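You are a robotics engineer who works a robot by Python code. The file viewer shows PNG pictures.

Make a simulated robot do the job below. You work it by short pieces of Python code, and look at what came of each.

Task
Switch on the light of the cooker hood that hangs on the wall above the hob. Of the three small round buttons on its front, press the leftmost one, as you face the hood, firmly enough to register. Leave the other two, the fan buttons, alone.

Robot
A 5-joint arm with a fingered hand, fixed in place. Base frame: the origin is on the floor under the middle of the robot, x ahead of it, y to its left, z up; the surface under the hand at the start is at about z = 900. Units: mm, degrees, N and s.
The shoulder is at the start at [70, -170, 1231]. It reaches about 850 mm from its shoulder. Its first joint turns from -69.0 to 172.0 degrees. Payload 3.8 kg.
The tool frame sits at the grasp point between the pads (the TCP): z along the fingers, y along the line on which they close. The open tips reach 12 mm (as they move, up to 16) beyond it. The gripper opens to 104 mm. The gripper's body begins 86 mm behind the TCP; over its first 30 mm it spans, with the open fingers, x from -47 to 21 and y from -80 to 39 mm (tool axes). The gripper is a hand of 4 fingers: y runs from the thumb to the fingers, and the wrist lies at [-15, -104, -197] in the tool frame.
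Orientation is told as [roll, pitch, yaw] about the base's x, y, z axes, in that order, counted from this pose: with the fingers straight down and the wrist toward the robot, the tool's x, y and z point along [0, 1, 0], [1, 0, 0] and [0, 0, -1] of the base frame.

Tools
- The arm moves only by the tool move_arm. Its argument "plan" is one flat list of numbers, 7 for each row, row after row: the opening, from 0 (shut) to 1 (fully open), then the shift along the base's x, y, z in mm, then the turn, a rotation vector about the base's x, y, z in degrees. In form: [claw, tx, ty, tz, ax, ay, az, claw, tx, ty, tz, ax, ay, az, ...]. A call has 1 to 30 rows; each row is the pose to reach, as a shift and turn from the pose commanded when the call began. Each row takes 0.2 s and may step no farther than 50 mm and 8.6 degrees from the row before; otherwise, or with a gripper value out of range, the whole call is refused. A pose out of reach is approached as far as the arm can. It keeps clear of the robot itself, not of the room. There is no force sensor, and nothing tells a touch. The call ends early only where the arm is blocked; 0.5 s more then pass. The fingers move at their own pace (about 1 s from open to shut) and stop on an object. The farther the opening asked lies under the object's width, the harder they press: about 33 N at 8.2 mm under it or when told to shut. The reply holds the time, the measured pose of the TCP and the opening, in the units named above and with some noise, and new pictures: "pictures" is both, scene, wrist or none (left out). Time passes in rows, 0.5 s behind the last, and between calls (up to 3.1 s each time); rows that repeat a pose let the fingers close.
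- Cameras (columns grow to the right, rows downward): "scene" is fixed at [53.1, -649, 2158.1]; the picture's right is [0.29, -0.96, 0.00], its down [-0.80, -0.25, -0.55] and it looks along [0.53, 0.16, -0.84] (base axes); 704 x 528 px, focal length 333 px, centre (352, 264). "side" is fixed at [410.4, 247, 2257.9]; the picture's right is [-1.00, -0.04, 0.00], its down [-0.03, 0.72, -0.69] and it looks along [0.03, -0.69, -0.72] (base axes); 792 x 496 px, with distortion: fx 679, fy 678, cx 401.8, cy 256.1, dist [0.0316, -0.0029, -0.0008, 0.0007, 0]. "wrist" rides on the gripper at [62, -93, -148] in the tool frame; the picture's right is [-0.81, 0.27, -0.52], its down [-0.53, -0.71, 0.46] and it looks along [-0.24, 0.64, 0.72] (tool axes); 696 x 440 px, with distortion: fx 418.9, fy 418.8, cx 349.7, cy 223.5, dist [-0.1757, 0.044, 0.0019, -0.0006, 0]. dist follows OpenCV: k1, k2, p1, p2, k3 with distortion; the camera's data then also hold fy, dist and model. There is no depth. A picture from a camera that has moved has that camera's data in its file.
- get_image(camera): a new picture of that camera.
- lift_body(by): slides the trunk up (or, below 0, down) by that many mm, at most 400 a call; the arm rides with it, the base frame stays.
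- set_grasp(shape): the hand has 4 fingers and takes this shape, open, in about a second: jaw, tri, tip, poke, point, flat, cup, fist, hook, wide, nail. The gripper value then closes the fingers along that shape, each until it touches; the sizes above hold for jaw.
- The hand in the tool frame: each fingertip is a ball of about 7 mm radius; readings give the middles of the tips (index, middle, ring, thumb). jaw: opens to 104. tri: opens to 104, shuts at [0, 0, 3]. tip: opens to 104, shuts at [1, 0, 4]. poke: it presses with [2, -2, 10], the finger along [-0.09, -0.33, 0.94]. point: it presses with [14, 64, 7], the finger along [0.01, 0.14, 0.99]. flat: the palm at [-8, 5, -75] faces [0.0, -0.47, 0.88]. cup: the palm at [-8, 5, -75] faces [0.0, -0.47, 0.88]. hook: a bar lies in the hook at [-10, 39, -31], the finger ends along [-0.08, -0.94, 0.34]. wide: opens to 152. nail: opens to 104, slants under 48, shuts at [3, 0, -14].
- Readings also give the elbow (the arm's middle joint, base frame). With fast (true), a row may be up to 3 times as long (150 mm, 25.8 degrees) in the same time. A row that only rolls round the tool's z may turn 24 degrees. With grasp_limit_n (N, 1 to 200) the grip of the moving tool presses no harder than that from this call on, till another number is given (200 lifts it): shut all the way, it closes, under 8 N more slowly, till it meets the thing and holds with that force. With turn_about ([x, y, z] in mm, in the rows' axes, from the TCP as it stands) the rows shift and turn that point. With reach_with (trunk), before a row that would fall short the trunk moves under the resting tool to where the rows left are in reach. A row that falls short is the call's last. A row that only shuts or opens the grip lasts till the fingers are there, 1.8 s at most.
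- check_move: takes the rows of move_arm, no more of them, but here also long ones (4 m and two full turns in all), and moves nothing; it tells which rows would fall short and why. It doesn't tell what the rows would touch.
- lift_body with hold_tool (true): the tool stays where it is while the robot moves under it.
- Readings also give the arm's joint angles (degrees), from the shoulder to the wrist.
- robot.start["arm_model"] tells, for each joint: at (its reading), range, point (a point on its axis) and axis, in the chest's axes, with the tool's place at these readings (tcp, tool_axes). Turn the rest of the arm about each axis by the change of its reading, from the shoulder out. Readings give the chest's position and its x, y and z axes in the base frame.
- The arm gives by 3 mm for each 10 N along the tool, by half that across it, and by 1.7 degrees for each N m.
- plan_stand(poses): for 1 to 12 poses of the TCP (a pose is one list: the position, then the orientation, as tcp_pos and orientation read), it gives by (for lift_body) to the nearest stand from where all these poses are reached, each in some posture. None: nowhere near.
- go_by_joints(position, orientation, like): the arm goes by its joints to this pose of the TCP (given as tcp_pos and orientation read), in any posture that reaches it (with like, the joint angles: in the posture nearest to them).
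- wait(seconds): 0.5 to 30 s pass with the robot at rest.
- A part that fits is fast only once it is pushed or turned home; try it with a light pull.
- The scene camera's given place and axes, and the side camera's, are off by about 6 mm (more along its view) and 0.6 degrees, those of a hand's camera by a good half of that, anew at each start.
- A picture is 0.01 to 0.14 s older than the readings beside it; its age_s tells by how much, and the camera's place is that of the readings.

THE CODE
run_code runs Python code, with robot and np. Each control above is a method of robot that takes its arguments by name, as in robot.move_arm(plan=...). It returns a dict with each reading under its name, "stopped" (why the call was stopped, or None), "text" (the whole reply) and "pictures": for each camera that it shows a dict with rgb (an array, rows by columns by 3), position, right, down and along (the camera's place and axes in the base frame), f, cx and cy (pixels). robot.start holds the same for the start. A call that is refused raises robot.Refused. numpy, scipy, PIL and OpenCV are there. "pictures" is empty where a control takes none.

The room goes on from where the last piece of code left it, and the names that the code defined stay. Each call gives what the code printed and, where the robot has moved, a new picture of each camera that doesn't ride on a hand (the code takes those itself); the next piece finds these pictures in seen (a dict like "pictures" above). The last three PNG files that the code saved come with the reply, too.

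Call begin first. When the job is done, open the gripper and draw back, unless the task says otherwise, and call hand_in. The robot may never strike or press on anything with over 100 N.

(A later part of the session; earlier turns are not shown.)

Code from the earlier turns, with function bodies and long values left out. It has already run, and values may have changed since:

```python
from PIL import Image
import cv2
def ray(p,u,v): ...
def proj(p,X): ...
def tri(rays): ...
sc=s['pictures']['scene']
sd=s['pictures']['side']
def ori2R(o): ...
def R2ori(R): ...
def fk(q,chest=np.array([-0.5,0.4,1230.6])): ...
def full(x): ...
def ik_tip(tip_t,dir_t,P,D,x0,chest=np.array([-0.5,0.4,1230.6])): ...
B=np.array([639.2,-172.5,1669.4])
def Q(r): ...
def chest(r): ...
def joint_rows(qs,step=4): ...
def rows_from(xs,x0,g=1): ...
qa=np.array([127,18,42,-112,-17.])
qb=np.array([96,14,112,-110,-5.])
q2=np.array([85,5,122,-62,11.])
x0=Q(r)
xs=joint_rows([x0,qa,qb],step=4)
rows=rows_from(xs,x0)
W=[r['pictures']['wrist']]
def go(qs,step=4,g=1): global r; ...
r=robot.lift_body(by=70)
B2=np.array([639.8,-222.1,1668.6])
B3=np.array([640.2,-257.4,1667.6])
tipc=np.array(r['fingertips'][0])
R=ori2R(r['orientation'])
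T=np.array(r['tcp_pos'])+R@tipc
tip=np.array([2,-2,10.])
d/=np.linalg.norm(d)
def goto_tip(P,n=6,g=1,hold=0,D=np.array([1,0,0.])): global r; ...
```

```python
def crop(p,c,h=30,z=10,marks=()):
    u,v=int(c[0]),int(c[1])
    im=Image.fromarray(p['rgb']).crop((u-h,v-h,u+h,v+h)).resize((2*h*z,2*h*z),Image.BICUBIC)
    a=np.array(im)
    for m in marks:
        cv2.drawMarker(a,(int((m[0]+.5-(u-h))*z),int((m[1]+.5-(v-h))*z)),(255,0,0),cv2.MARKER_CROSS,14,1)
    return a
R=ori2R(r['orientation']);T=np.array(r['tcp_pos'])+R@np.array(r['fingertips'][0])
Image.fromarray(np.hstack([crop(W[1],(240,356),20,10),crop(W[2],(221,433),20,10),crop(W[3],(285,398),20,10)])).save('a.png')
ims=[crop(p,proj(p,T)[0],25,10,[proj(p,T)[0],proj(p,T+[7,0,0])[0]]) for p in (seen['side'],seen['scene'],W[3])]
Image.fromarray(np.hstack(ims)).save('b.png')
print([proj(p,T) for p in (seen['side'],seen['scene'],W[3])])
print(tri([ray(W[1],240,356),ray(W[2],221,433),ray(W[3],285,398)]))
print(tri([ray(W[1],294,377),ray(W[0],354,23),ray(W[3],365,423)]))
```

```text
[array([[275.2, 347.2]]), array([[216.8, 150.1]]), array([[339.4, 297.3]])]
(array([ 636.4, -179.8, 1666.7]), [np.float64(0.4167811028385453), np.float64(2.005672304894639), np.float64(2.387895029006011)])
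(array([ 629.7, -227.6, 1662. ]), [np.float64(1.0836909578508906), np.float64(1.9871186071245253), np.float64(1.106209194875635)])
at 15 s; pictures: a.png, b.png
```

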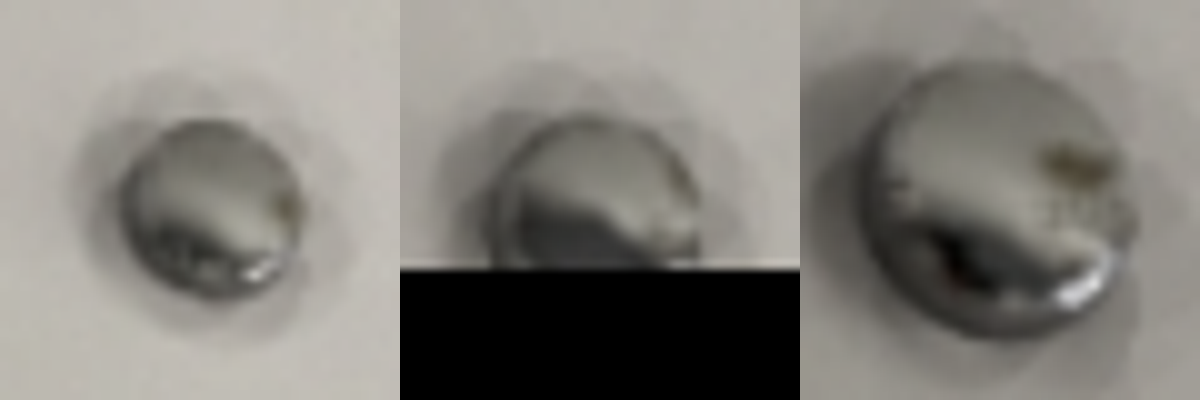

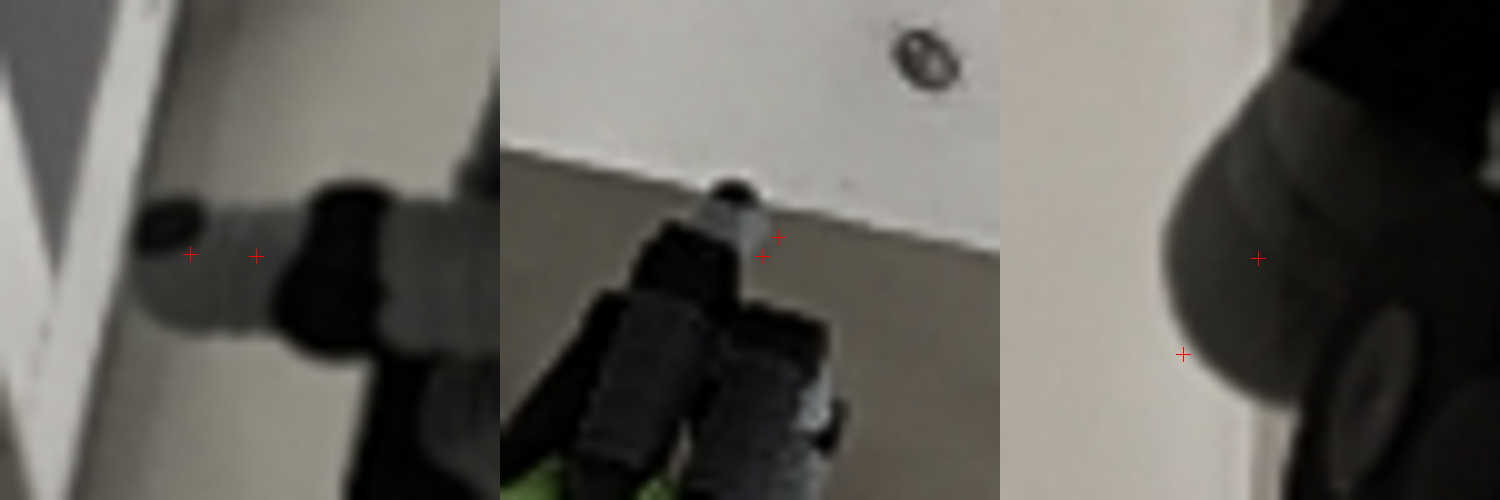

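```python
Tt,e=tri([ray(sc,214.4,147.1),ray(sd,269.8,348.5)]);print(Tt,e,T,Tt-T)
Bc=B-(Tt-T);print(Bc)
for p in W[1:]: print(proj(p,Bc))
goto_tip([612,-179,1667],n=5,hold=2)
R=ori2R(r['orientation']);T=np.array(r['tcp_pos'])+R@np.array(r['fingertips'][0])
sdn=robot.get_image(camera='side')['pictures']['side'];scn=robot.get_image(camera='scene')['pictures']['scene']
Image.fromarray(np.hstack([crop(sdn,(215,347),35,10),crop(scn,(233,135),35,10)])).save('a.png')
Image.fromarray(crop(W[-1],(330,320),70,6,[proj(W[-1],T)[0],proj(W[-1],Bc)[0],proj(W[-1],[Bc[0],T[1],T[2]])[0]])).save('b.png')
```

```text
[ 565.5 -167.4 1677.2] [np.float64(0.577680093517018), np.float64(0.5776800935172723)] [ 562.  -173.2 1672.4] [3.5 5.8 4.9]
[ 635.7 -178.3 1664.5]
[[238.5 357.5]]
[[220.1 437.4]]
[[279.9 396.5]]
time: 16.6
tcp_pos: [601.4, -181.5, 1662.7]
orientation: [164.1, -69.2, -159.9]
grip_width: 0.0
shape: poke
fingertips: [[2.1, 1.8, 2.6], [-9.1, -4.0, -46.7], [-25.1, -7.1, -54.6], [6.0, -4.3, -41.0]]
joint angles: [82.4, 4.0, 0.0, 94.9, 0.0, -30.7, 11.0]
elbow: [410.9, -193.2, 1216.6]
joints allow a turn about the tool's z of: [0.0, 0.0]
trunk travel left (down, up): [-683.0, 257.0]
chest position: [-0.3, -0.6, 1231.5]
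chest axes: [[1.0, 0.0, -0.0001], [0.0, 1.0, 0.0001], [0.0001, -0.0001, 1.0]]
press point [ 611.3 -178.8 1664.4] ball [ 603.1 -179.5 1665.5] dir [100.   -0.    0.4]
at 17 s; pictures: scene, side, w.png, a.png, b.png
```

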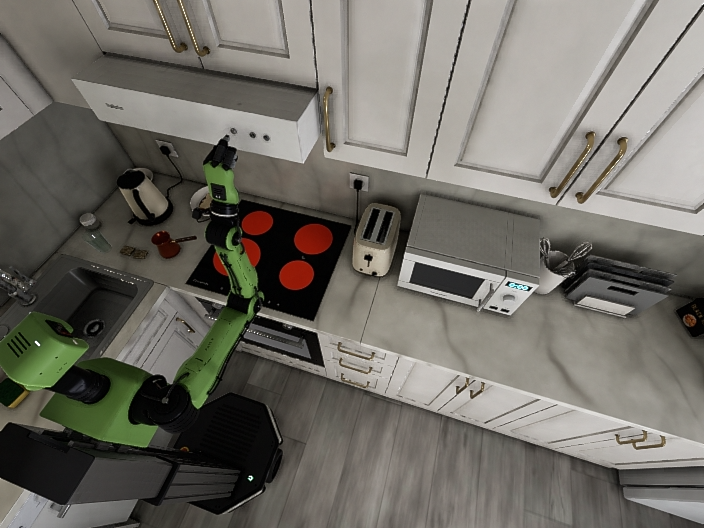

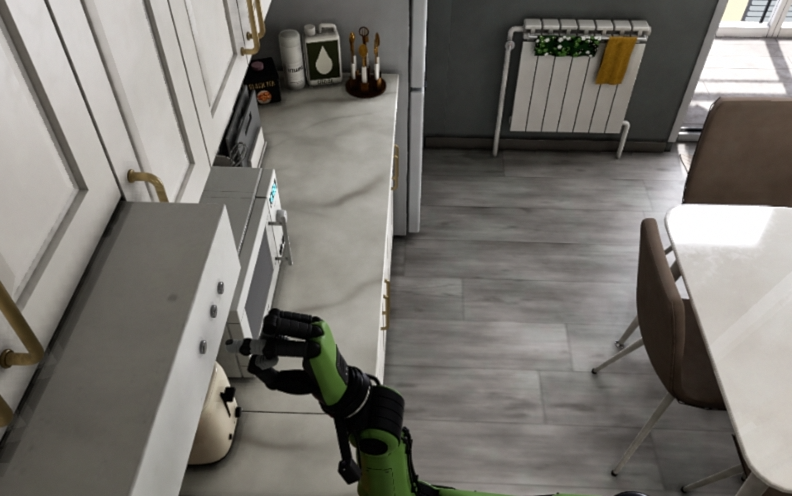

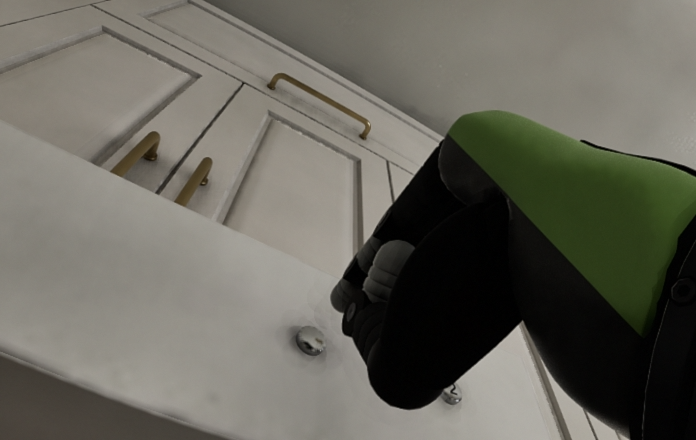

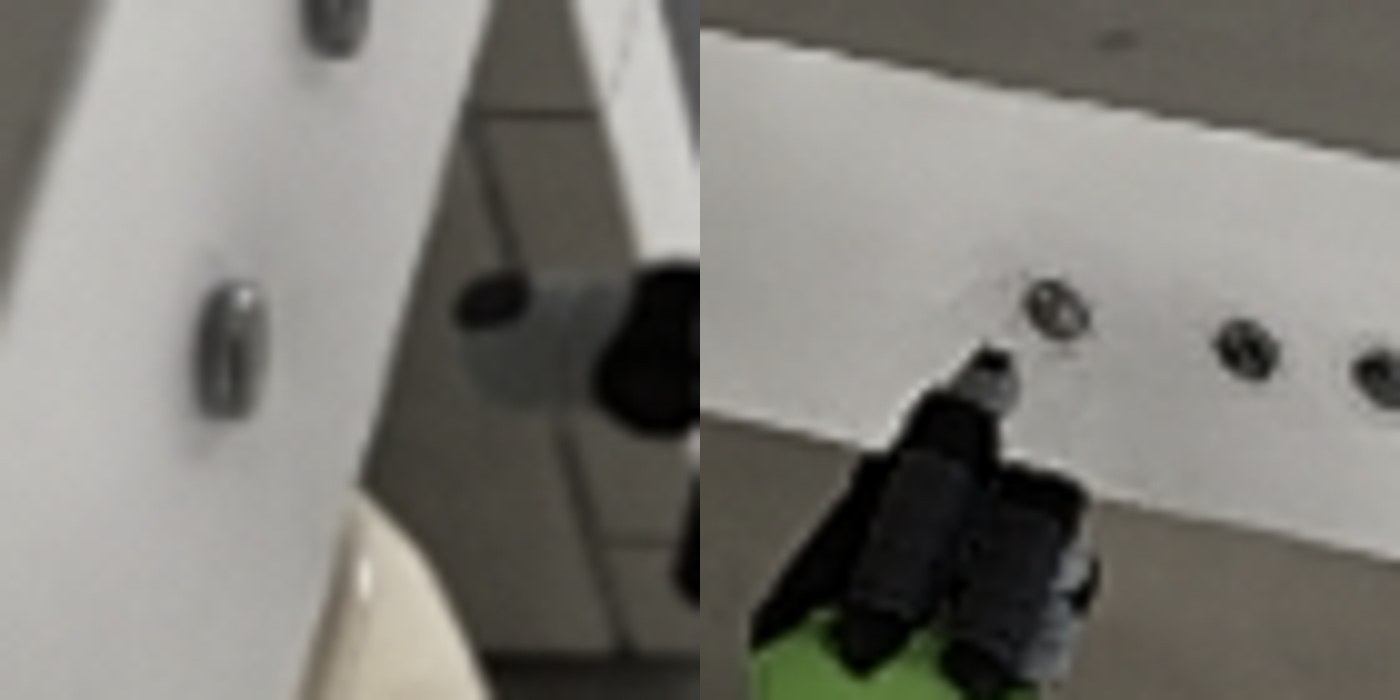

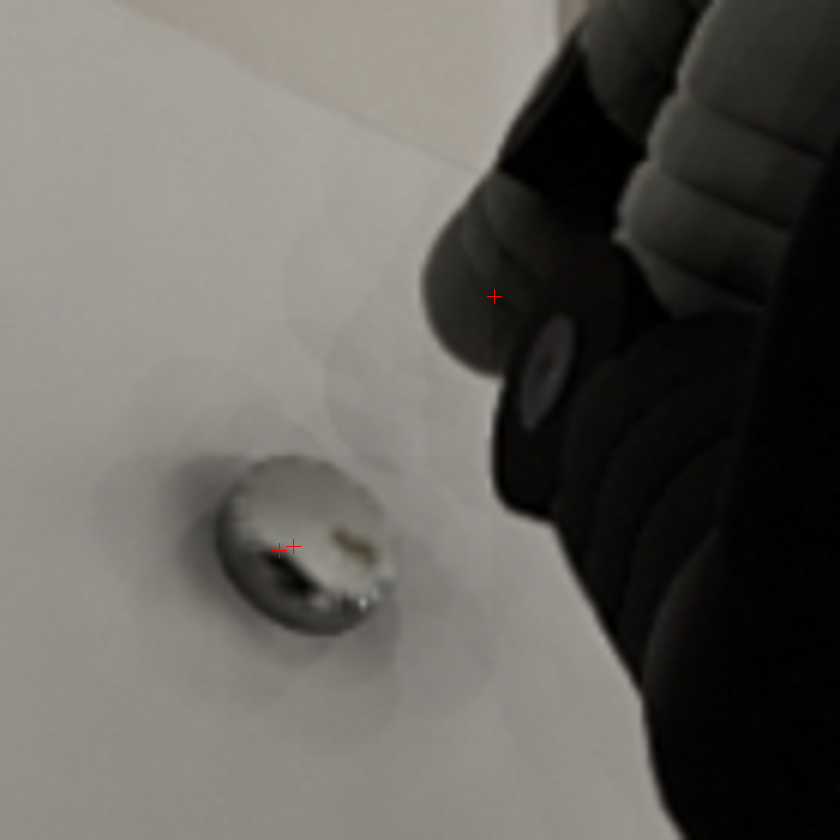

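```python
def look():
    sdn=robot.get_image(camera='side')['pictures']['side'];scn=robot.get_image(camera='scene')['pictures']['scene']
    Image.fromarray(np.hstack([crop(sdn,(215,347),35,10),crop(scn,(233,135),35,10)])).save('a.png')
    Image.fromarray(crop(W[-1],(330,320),70,6)).save('b.png')
goto_tip([629,-179.3,1665.5],n=5,hold=2)
look()
```

```text
time: 18.2
tcp_pos: [620.1, -181.8, 1665.4]
orientation: [163.7, -69.7, -159.6]
grip_width: 0.0
shape: poke
fingertips: [[2.1, 1.8, 2.6], [-9.1, -4.0, -46.7], [-25.1, -7.1, -54.6], [6.0, -4.3, -41.0]]
joint angles: [83.5, 3.8, 0.0, 90.5, 0.0, -27.9, 10.7]
elbow: [409.3, -193.3, 1222.2]
joints allow a turn about the tool's z of: [0.0, 0.0]
trunk travel left (down, up): [-683.0, 257.0]
chest position: [-0.4, -0.6, 1231.5]
chest axes: [[1.0, 0.0, 0.0], [0.0, 1.0, 0.0001], [0.0, -0.0001, 1.0]]
press point [ 630.  -179.1 1667. ] ball [ 621.8 -179.8 1668.2] dir [100.   -0.2  -0.5]
at 18 s; pictures: scene, side, w.png, a.png, b.png
```

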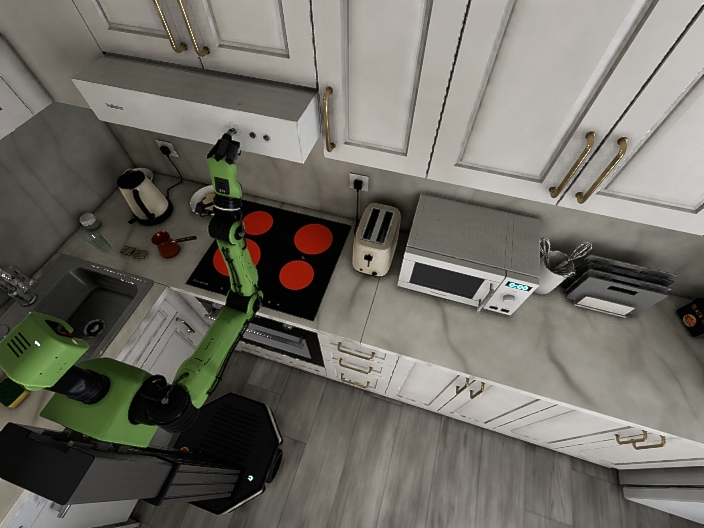

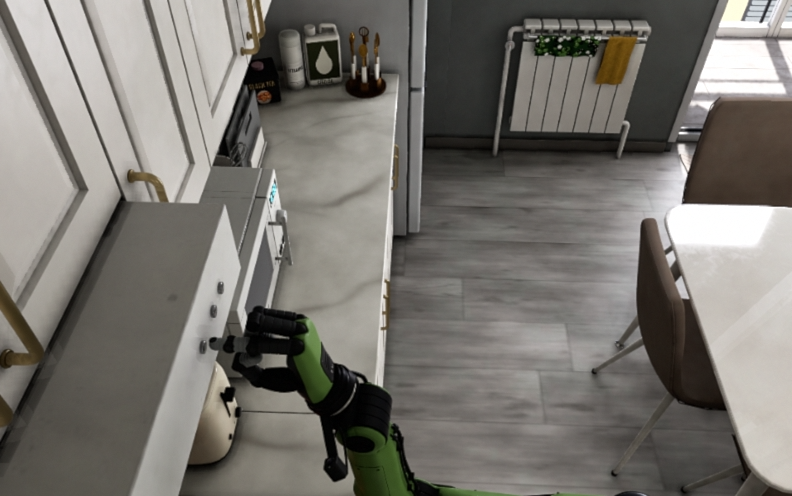

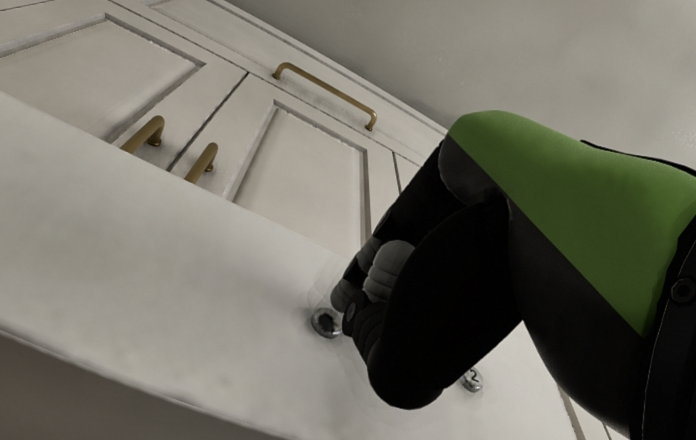

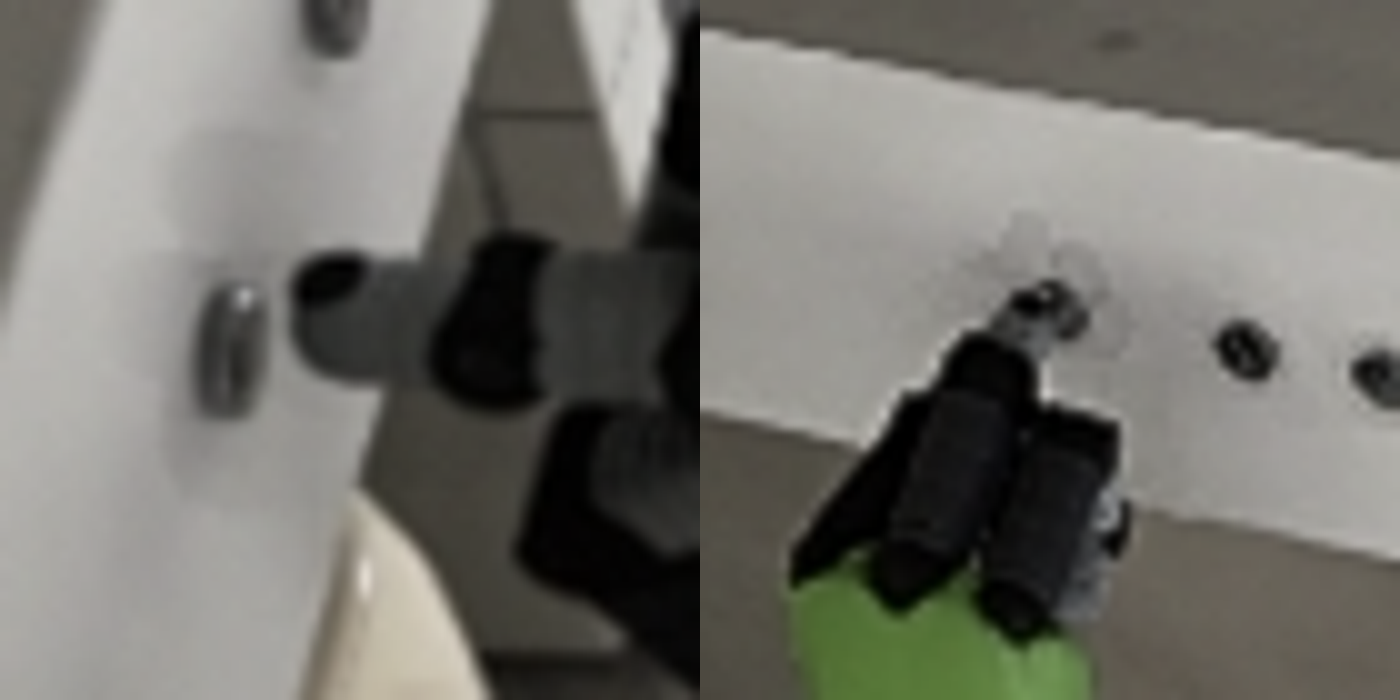

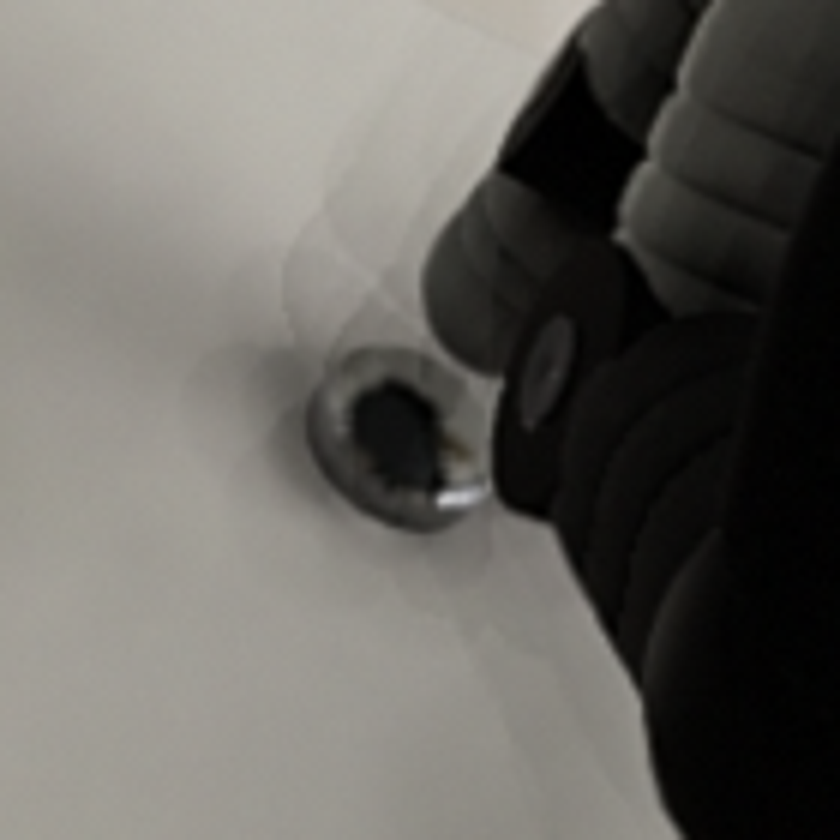

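```python
before=seen['scene']['rgb'].copy()
rows=[[1,0,0.3,-2,0,0,0],[1,1,0.3,-3,0,0,0],[1,3,0.3,-3,0,0,0],[1,5,0.3,-3,0,0,0],[1,7,0.3,-3,0,0,0],[1,9,0.3,-3,0,0,0],[1,11.5,0.3,-3,0,0,0],[1,11.5,0.3,-3,0,0,0]]
def mv(rows):
    global r
    r=robot.move_arm(plan=np.array(rows,float).flatten().tolist(),pictures='wrist');print(r['text'])
    W.append(r['pictures']['wrist']);Image.fromarray(W[-1]['rgb']).save('w.png')
    R=ori2R(r['orientation'])
    print('press point',np.array(r['tcp_pos'])+R@tip,'ball',np.array(r['tcp_pos'])+R@np.array(r['fingertips'][0]))
mv(rows);look()
```

```text
time: 20.3
tcp_pos: [628.2, -182.1, 1663.8]
orientation: [164.0, -69.5, -159.9]
grip_width: 0.0
shape: poke
fingertips: [[2.9, -0.8, 2.2], [-9.1, -3.9, -47.2], [-25.1, -7.1, -54.6], [6.0, -4.3, -41.0]]
joint angles: [83.6, 3.7, 0.0, 88.4, 0.0, -25.7, 10.7]
elbow: [409.3, -193.3, 1222.2]
joints allow a turn about the tool's z of: [0.0, 0.0]
trunk travel left (down, up): [-683.0, 257.0]
chest position: [-1.2, -0.9, 1229.9]
chest axes: [[1.0, -0.0002, 0.0011], [0.0002, 1.0, 0.0005], [-0.0011, -0.0005, 1.0]]
press point [ 638.1 -179.4 1665.5] ball [ 630.3 -179.  1664.1]
at 20 s; pictures: scene, side, w.png, a.png, b.png
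```

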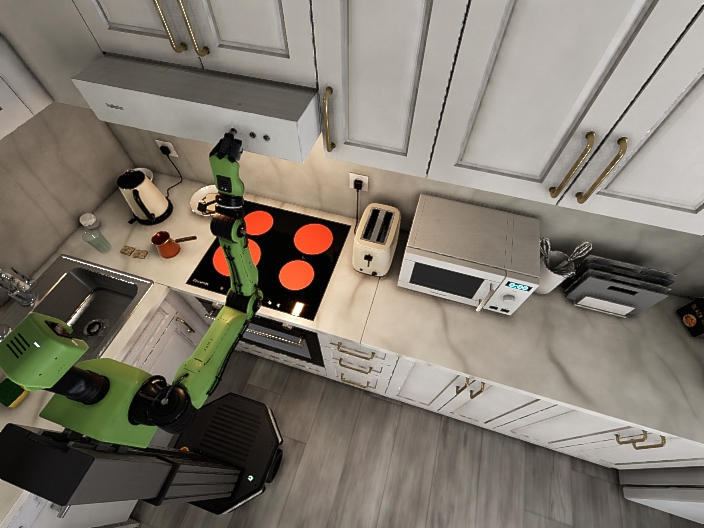

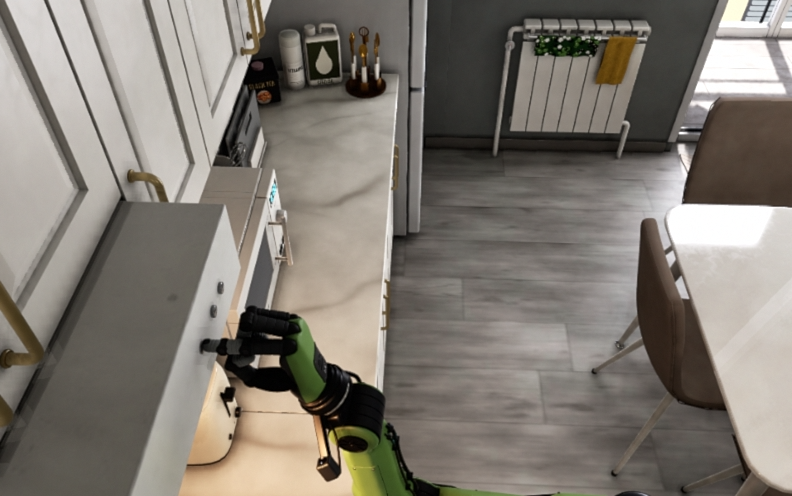

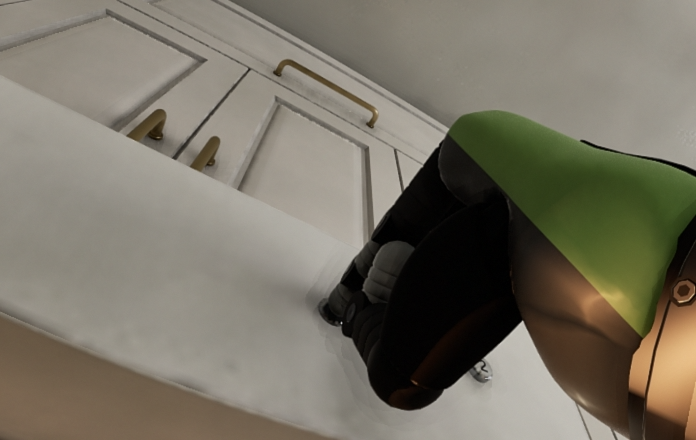

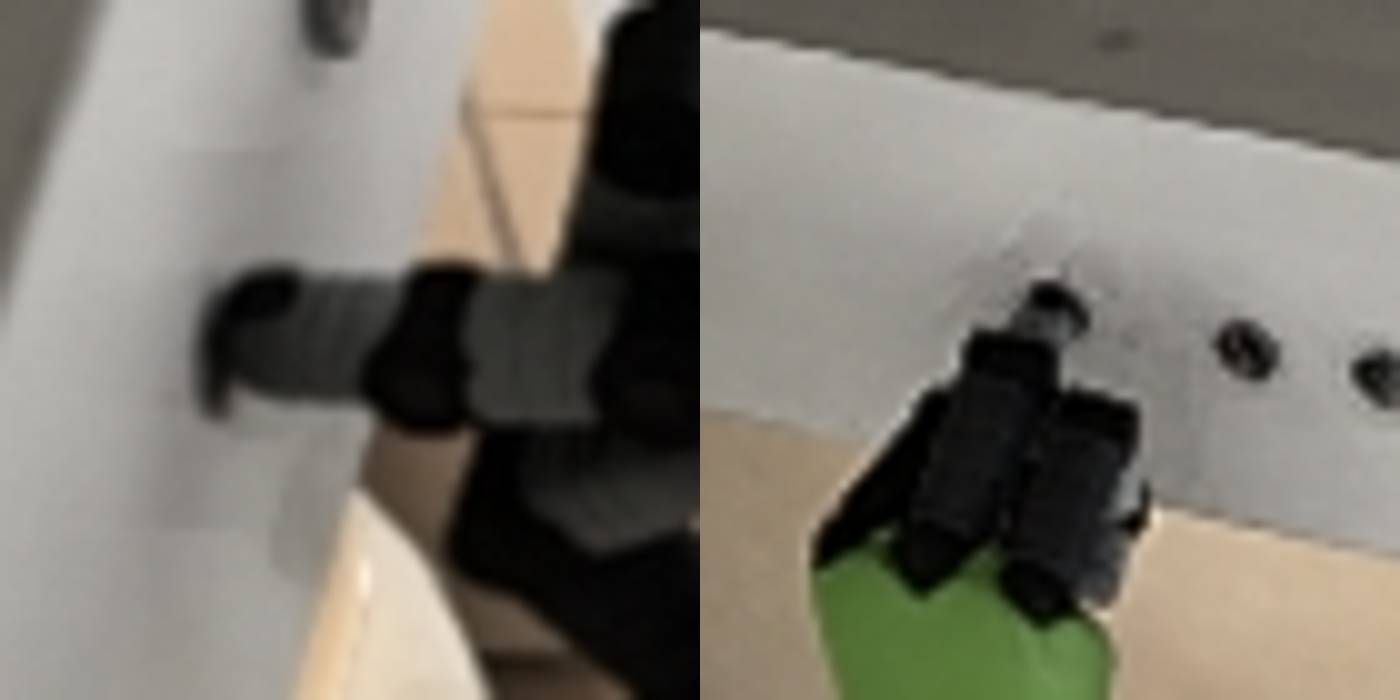

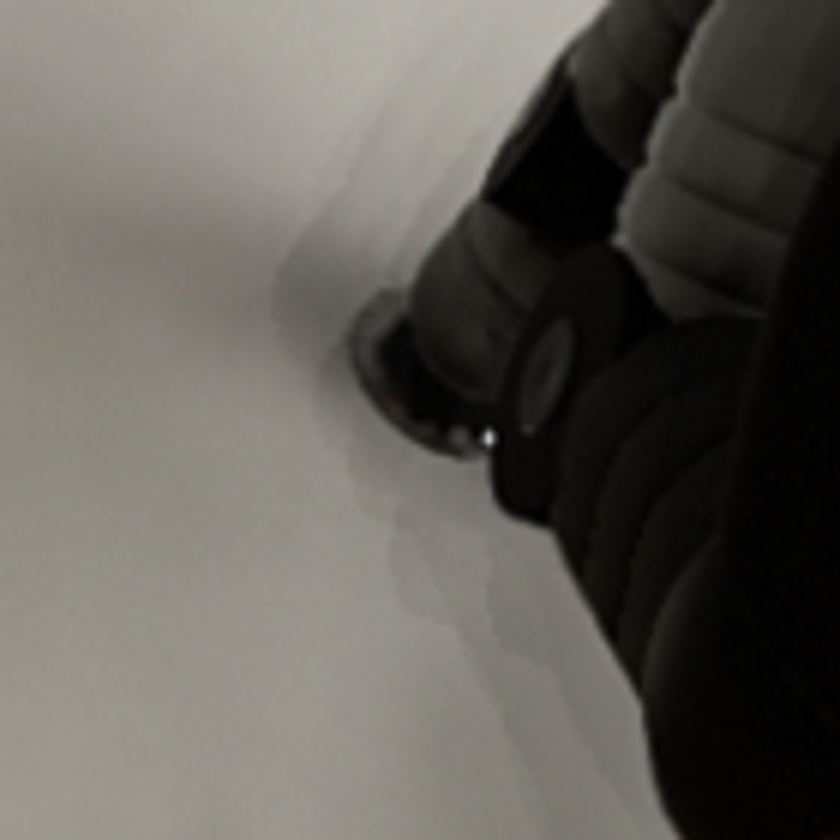

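```python
mv([[1,-8,0,0,0,0,0],[1,-20,0,0,0,0,0],[1,-35,0,0,0,0,0]])
goto_tip([480,-180,1660],n=6,hold=1)
```

```text
time: 21.4
tcp_pos: [596.2, -181.1, 1662.5]
orientation: [163.7, -69.8, -159.5]
grip_width: 0.0
shape: poke
fingertips: [[1.5, 0.5, 3.4], [-9.1, -3.9, -47.2], [-25.1, -7.1, -54.6], [5.7, -3.4, -41.0]]
joint angles: [82.4, 4.0, 0.0, 96.5, 0.0, -32.8, 10.9]
elbow: [409.1, -190.1, 1214.3]
joints allow a turn about the tool's z of: [0.0, 0.0]
trunk travel left (down, up): [-683.0, 257.0]
chest position: [-0.2, -0.7, 1230.1]
chest axes: [[1.0, 0.0001, -0.0001], [-0.0001, 1.0, 0.0001], [0.0001, -0.0001, 1.0]]
press point [ 606.1 -178.3 1664.1] ball [ 599.1 -179.5 1664.2]
time: 23.5
tcp_pos: [469.2, -181.3, 1659.6]
orientation: [161.8, -69.1, -157.9]
grip_width: 0.0
shape: poke
fingertips: [[1.5, 0.5, 3.4], [-9.1, -3.9, -47.2], [-25.1, -7.1, -54.6], [5.7, -3.4, -41.0]]
joint angles: [83.8, 5.6, 0.0, 120.7, 0.0, -58.3, 12.6]
elbow: [409.1, -201.9, 1224.4]
joints allow a turn about the tool's z of: [0.0, 0.0]
trunk travel left (down, up): [-683.0, 257.0]
chest position: [-0.2, -0.7, 1230.1]
chest axes: [[1.0, 0.0, -0.0001], [0.0, 1.0, 0.0002], [0.0001, -0.0002, 1.0]]
press point [ 479.1 -178.6 1661.3] ball [ 472.1 -179.7 1661.4] dir [100.   -0.3   0. ]
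at 24 s; pictures: scene, side, w.png
```

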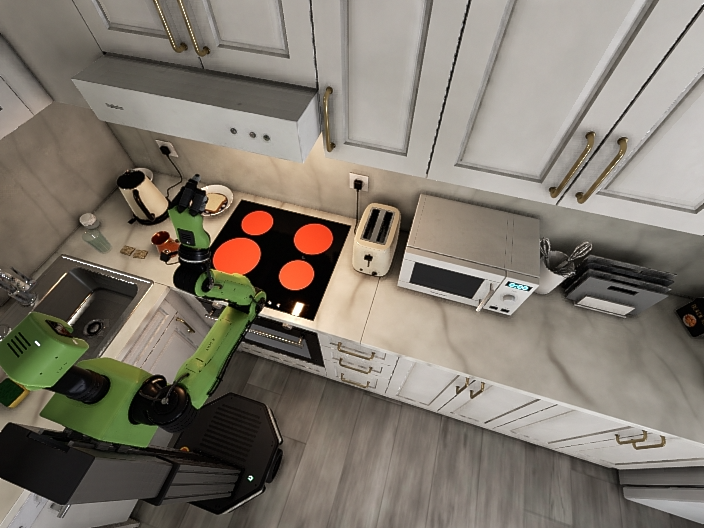

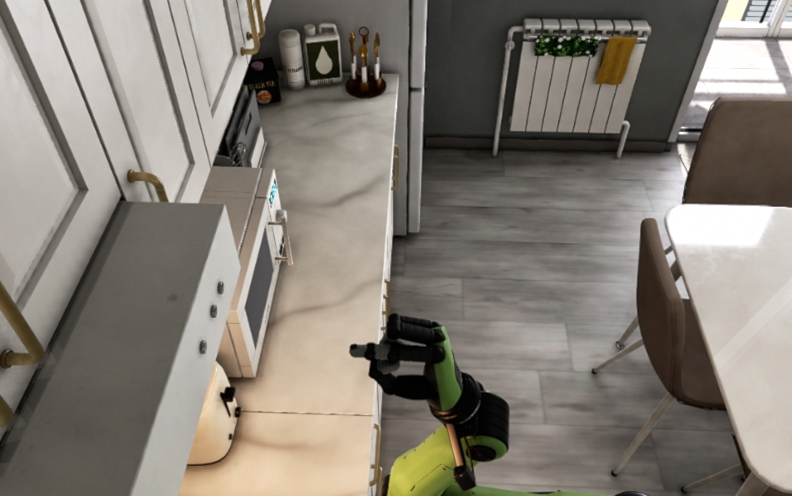

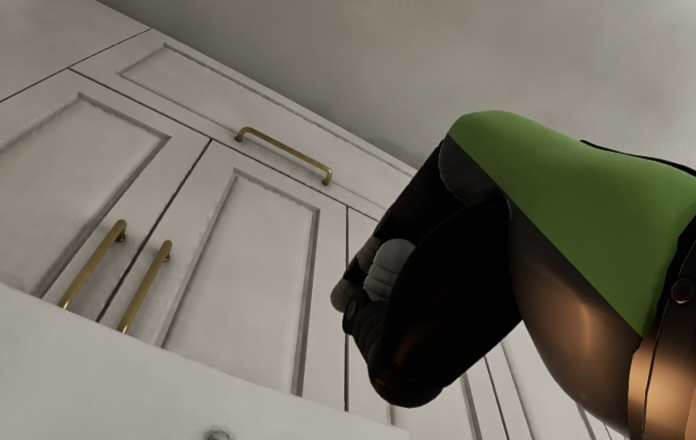

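```python
r=robot.set_grasp(shape='jaw')
r=robot.wait(seconds=3);print(r['text'])
```

```text
time: 27.4
tcp_pos: [469.1, -181.2, 1659.6]
orientation: [161.7, -69.3, -157.9]
grip_width: 97.8
shape: jaw
fingertips: [[4.9, 55.5, 2.8], [-10.8, 59.5, 4.3], [-27.0, 60.1, 0.5], [0.0, -58.4, 2.3]]
joint angles: [83.8, 5.6, 0.0, 120.7, 0.0, -58.3, 12.6]
elbow: [409.1, -201.9, 1224.4]
trunk travel left (down, up): [-683.0, 257.0]
chest position: [-0.2, -0.7, 1230.1]
chest axes: [[1.0, 0.0, 0.0], [0.0, 1.0, 0.0001], [0.0, -0.0001, 1.0]]
at 27 s; pictures: scene, side
```

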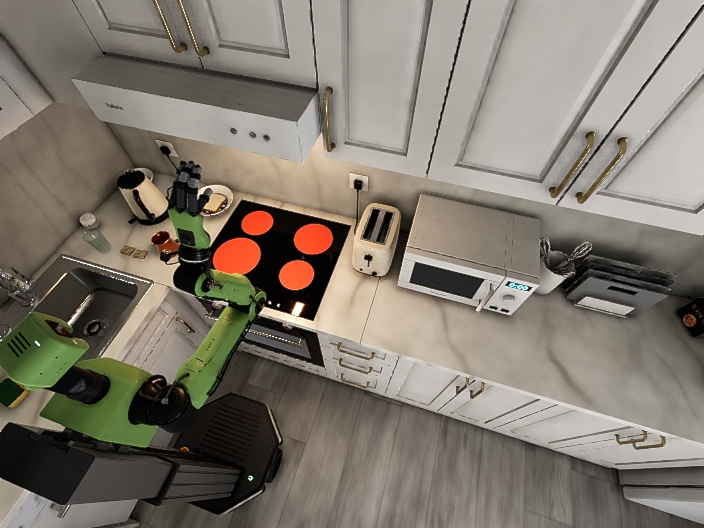

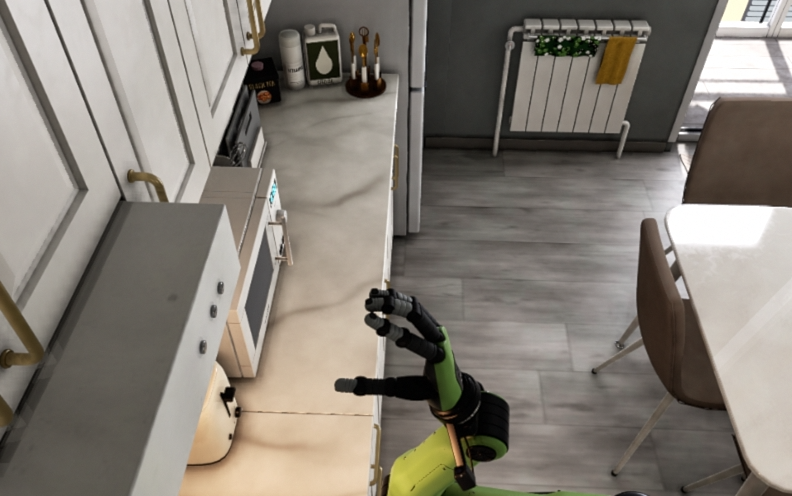

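Request:
hand_in()

```text
Handed in.
```

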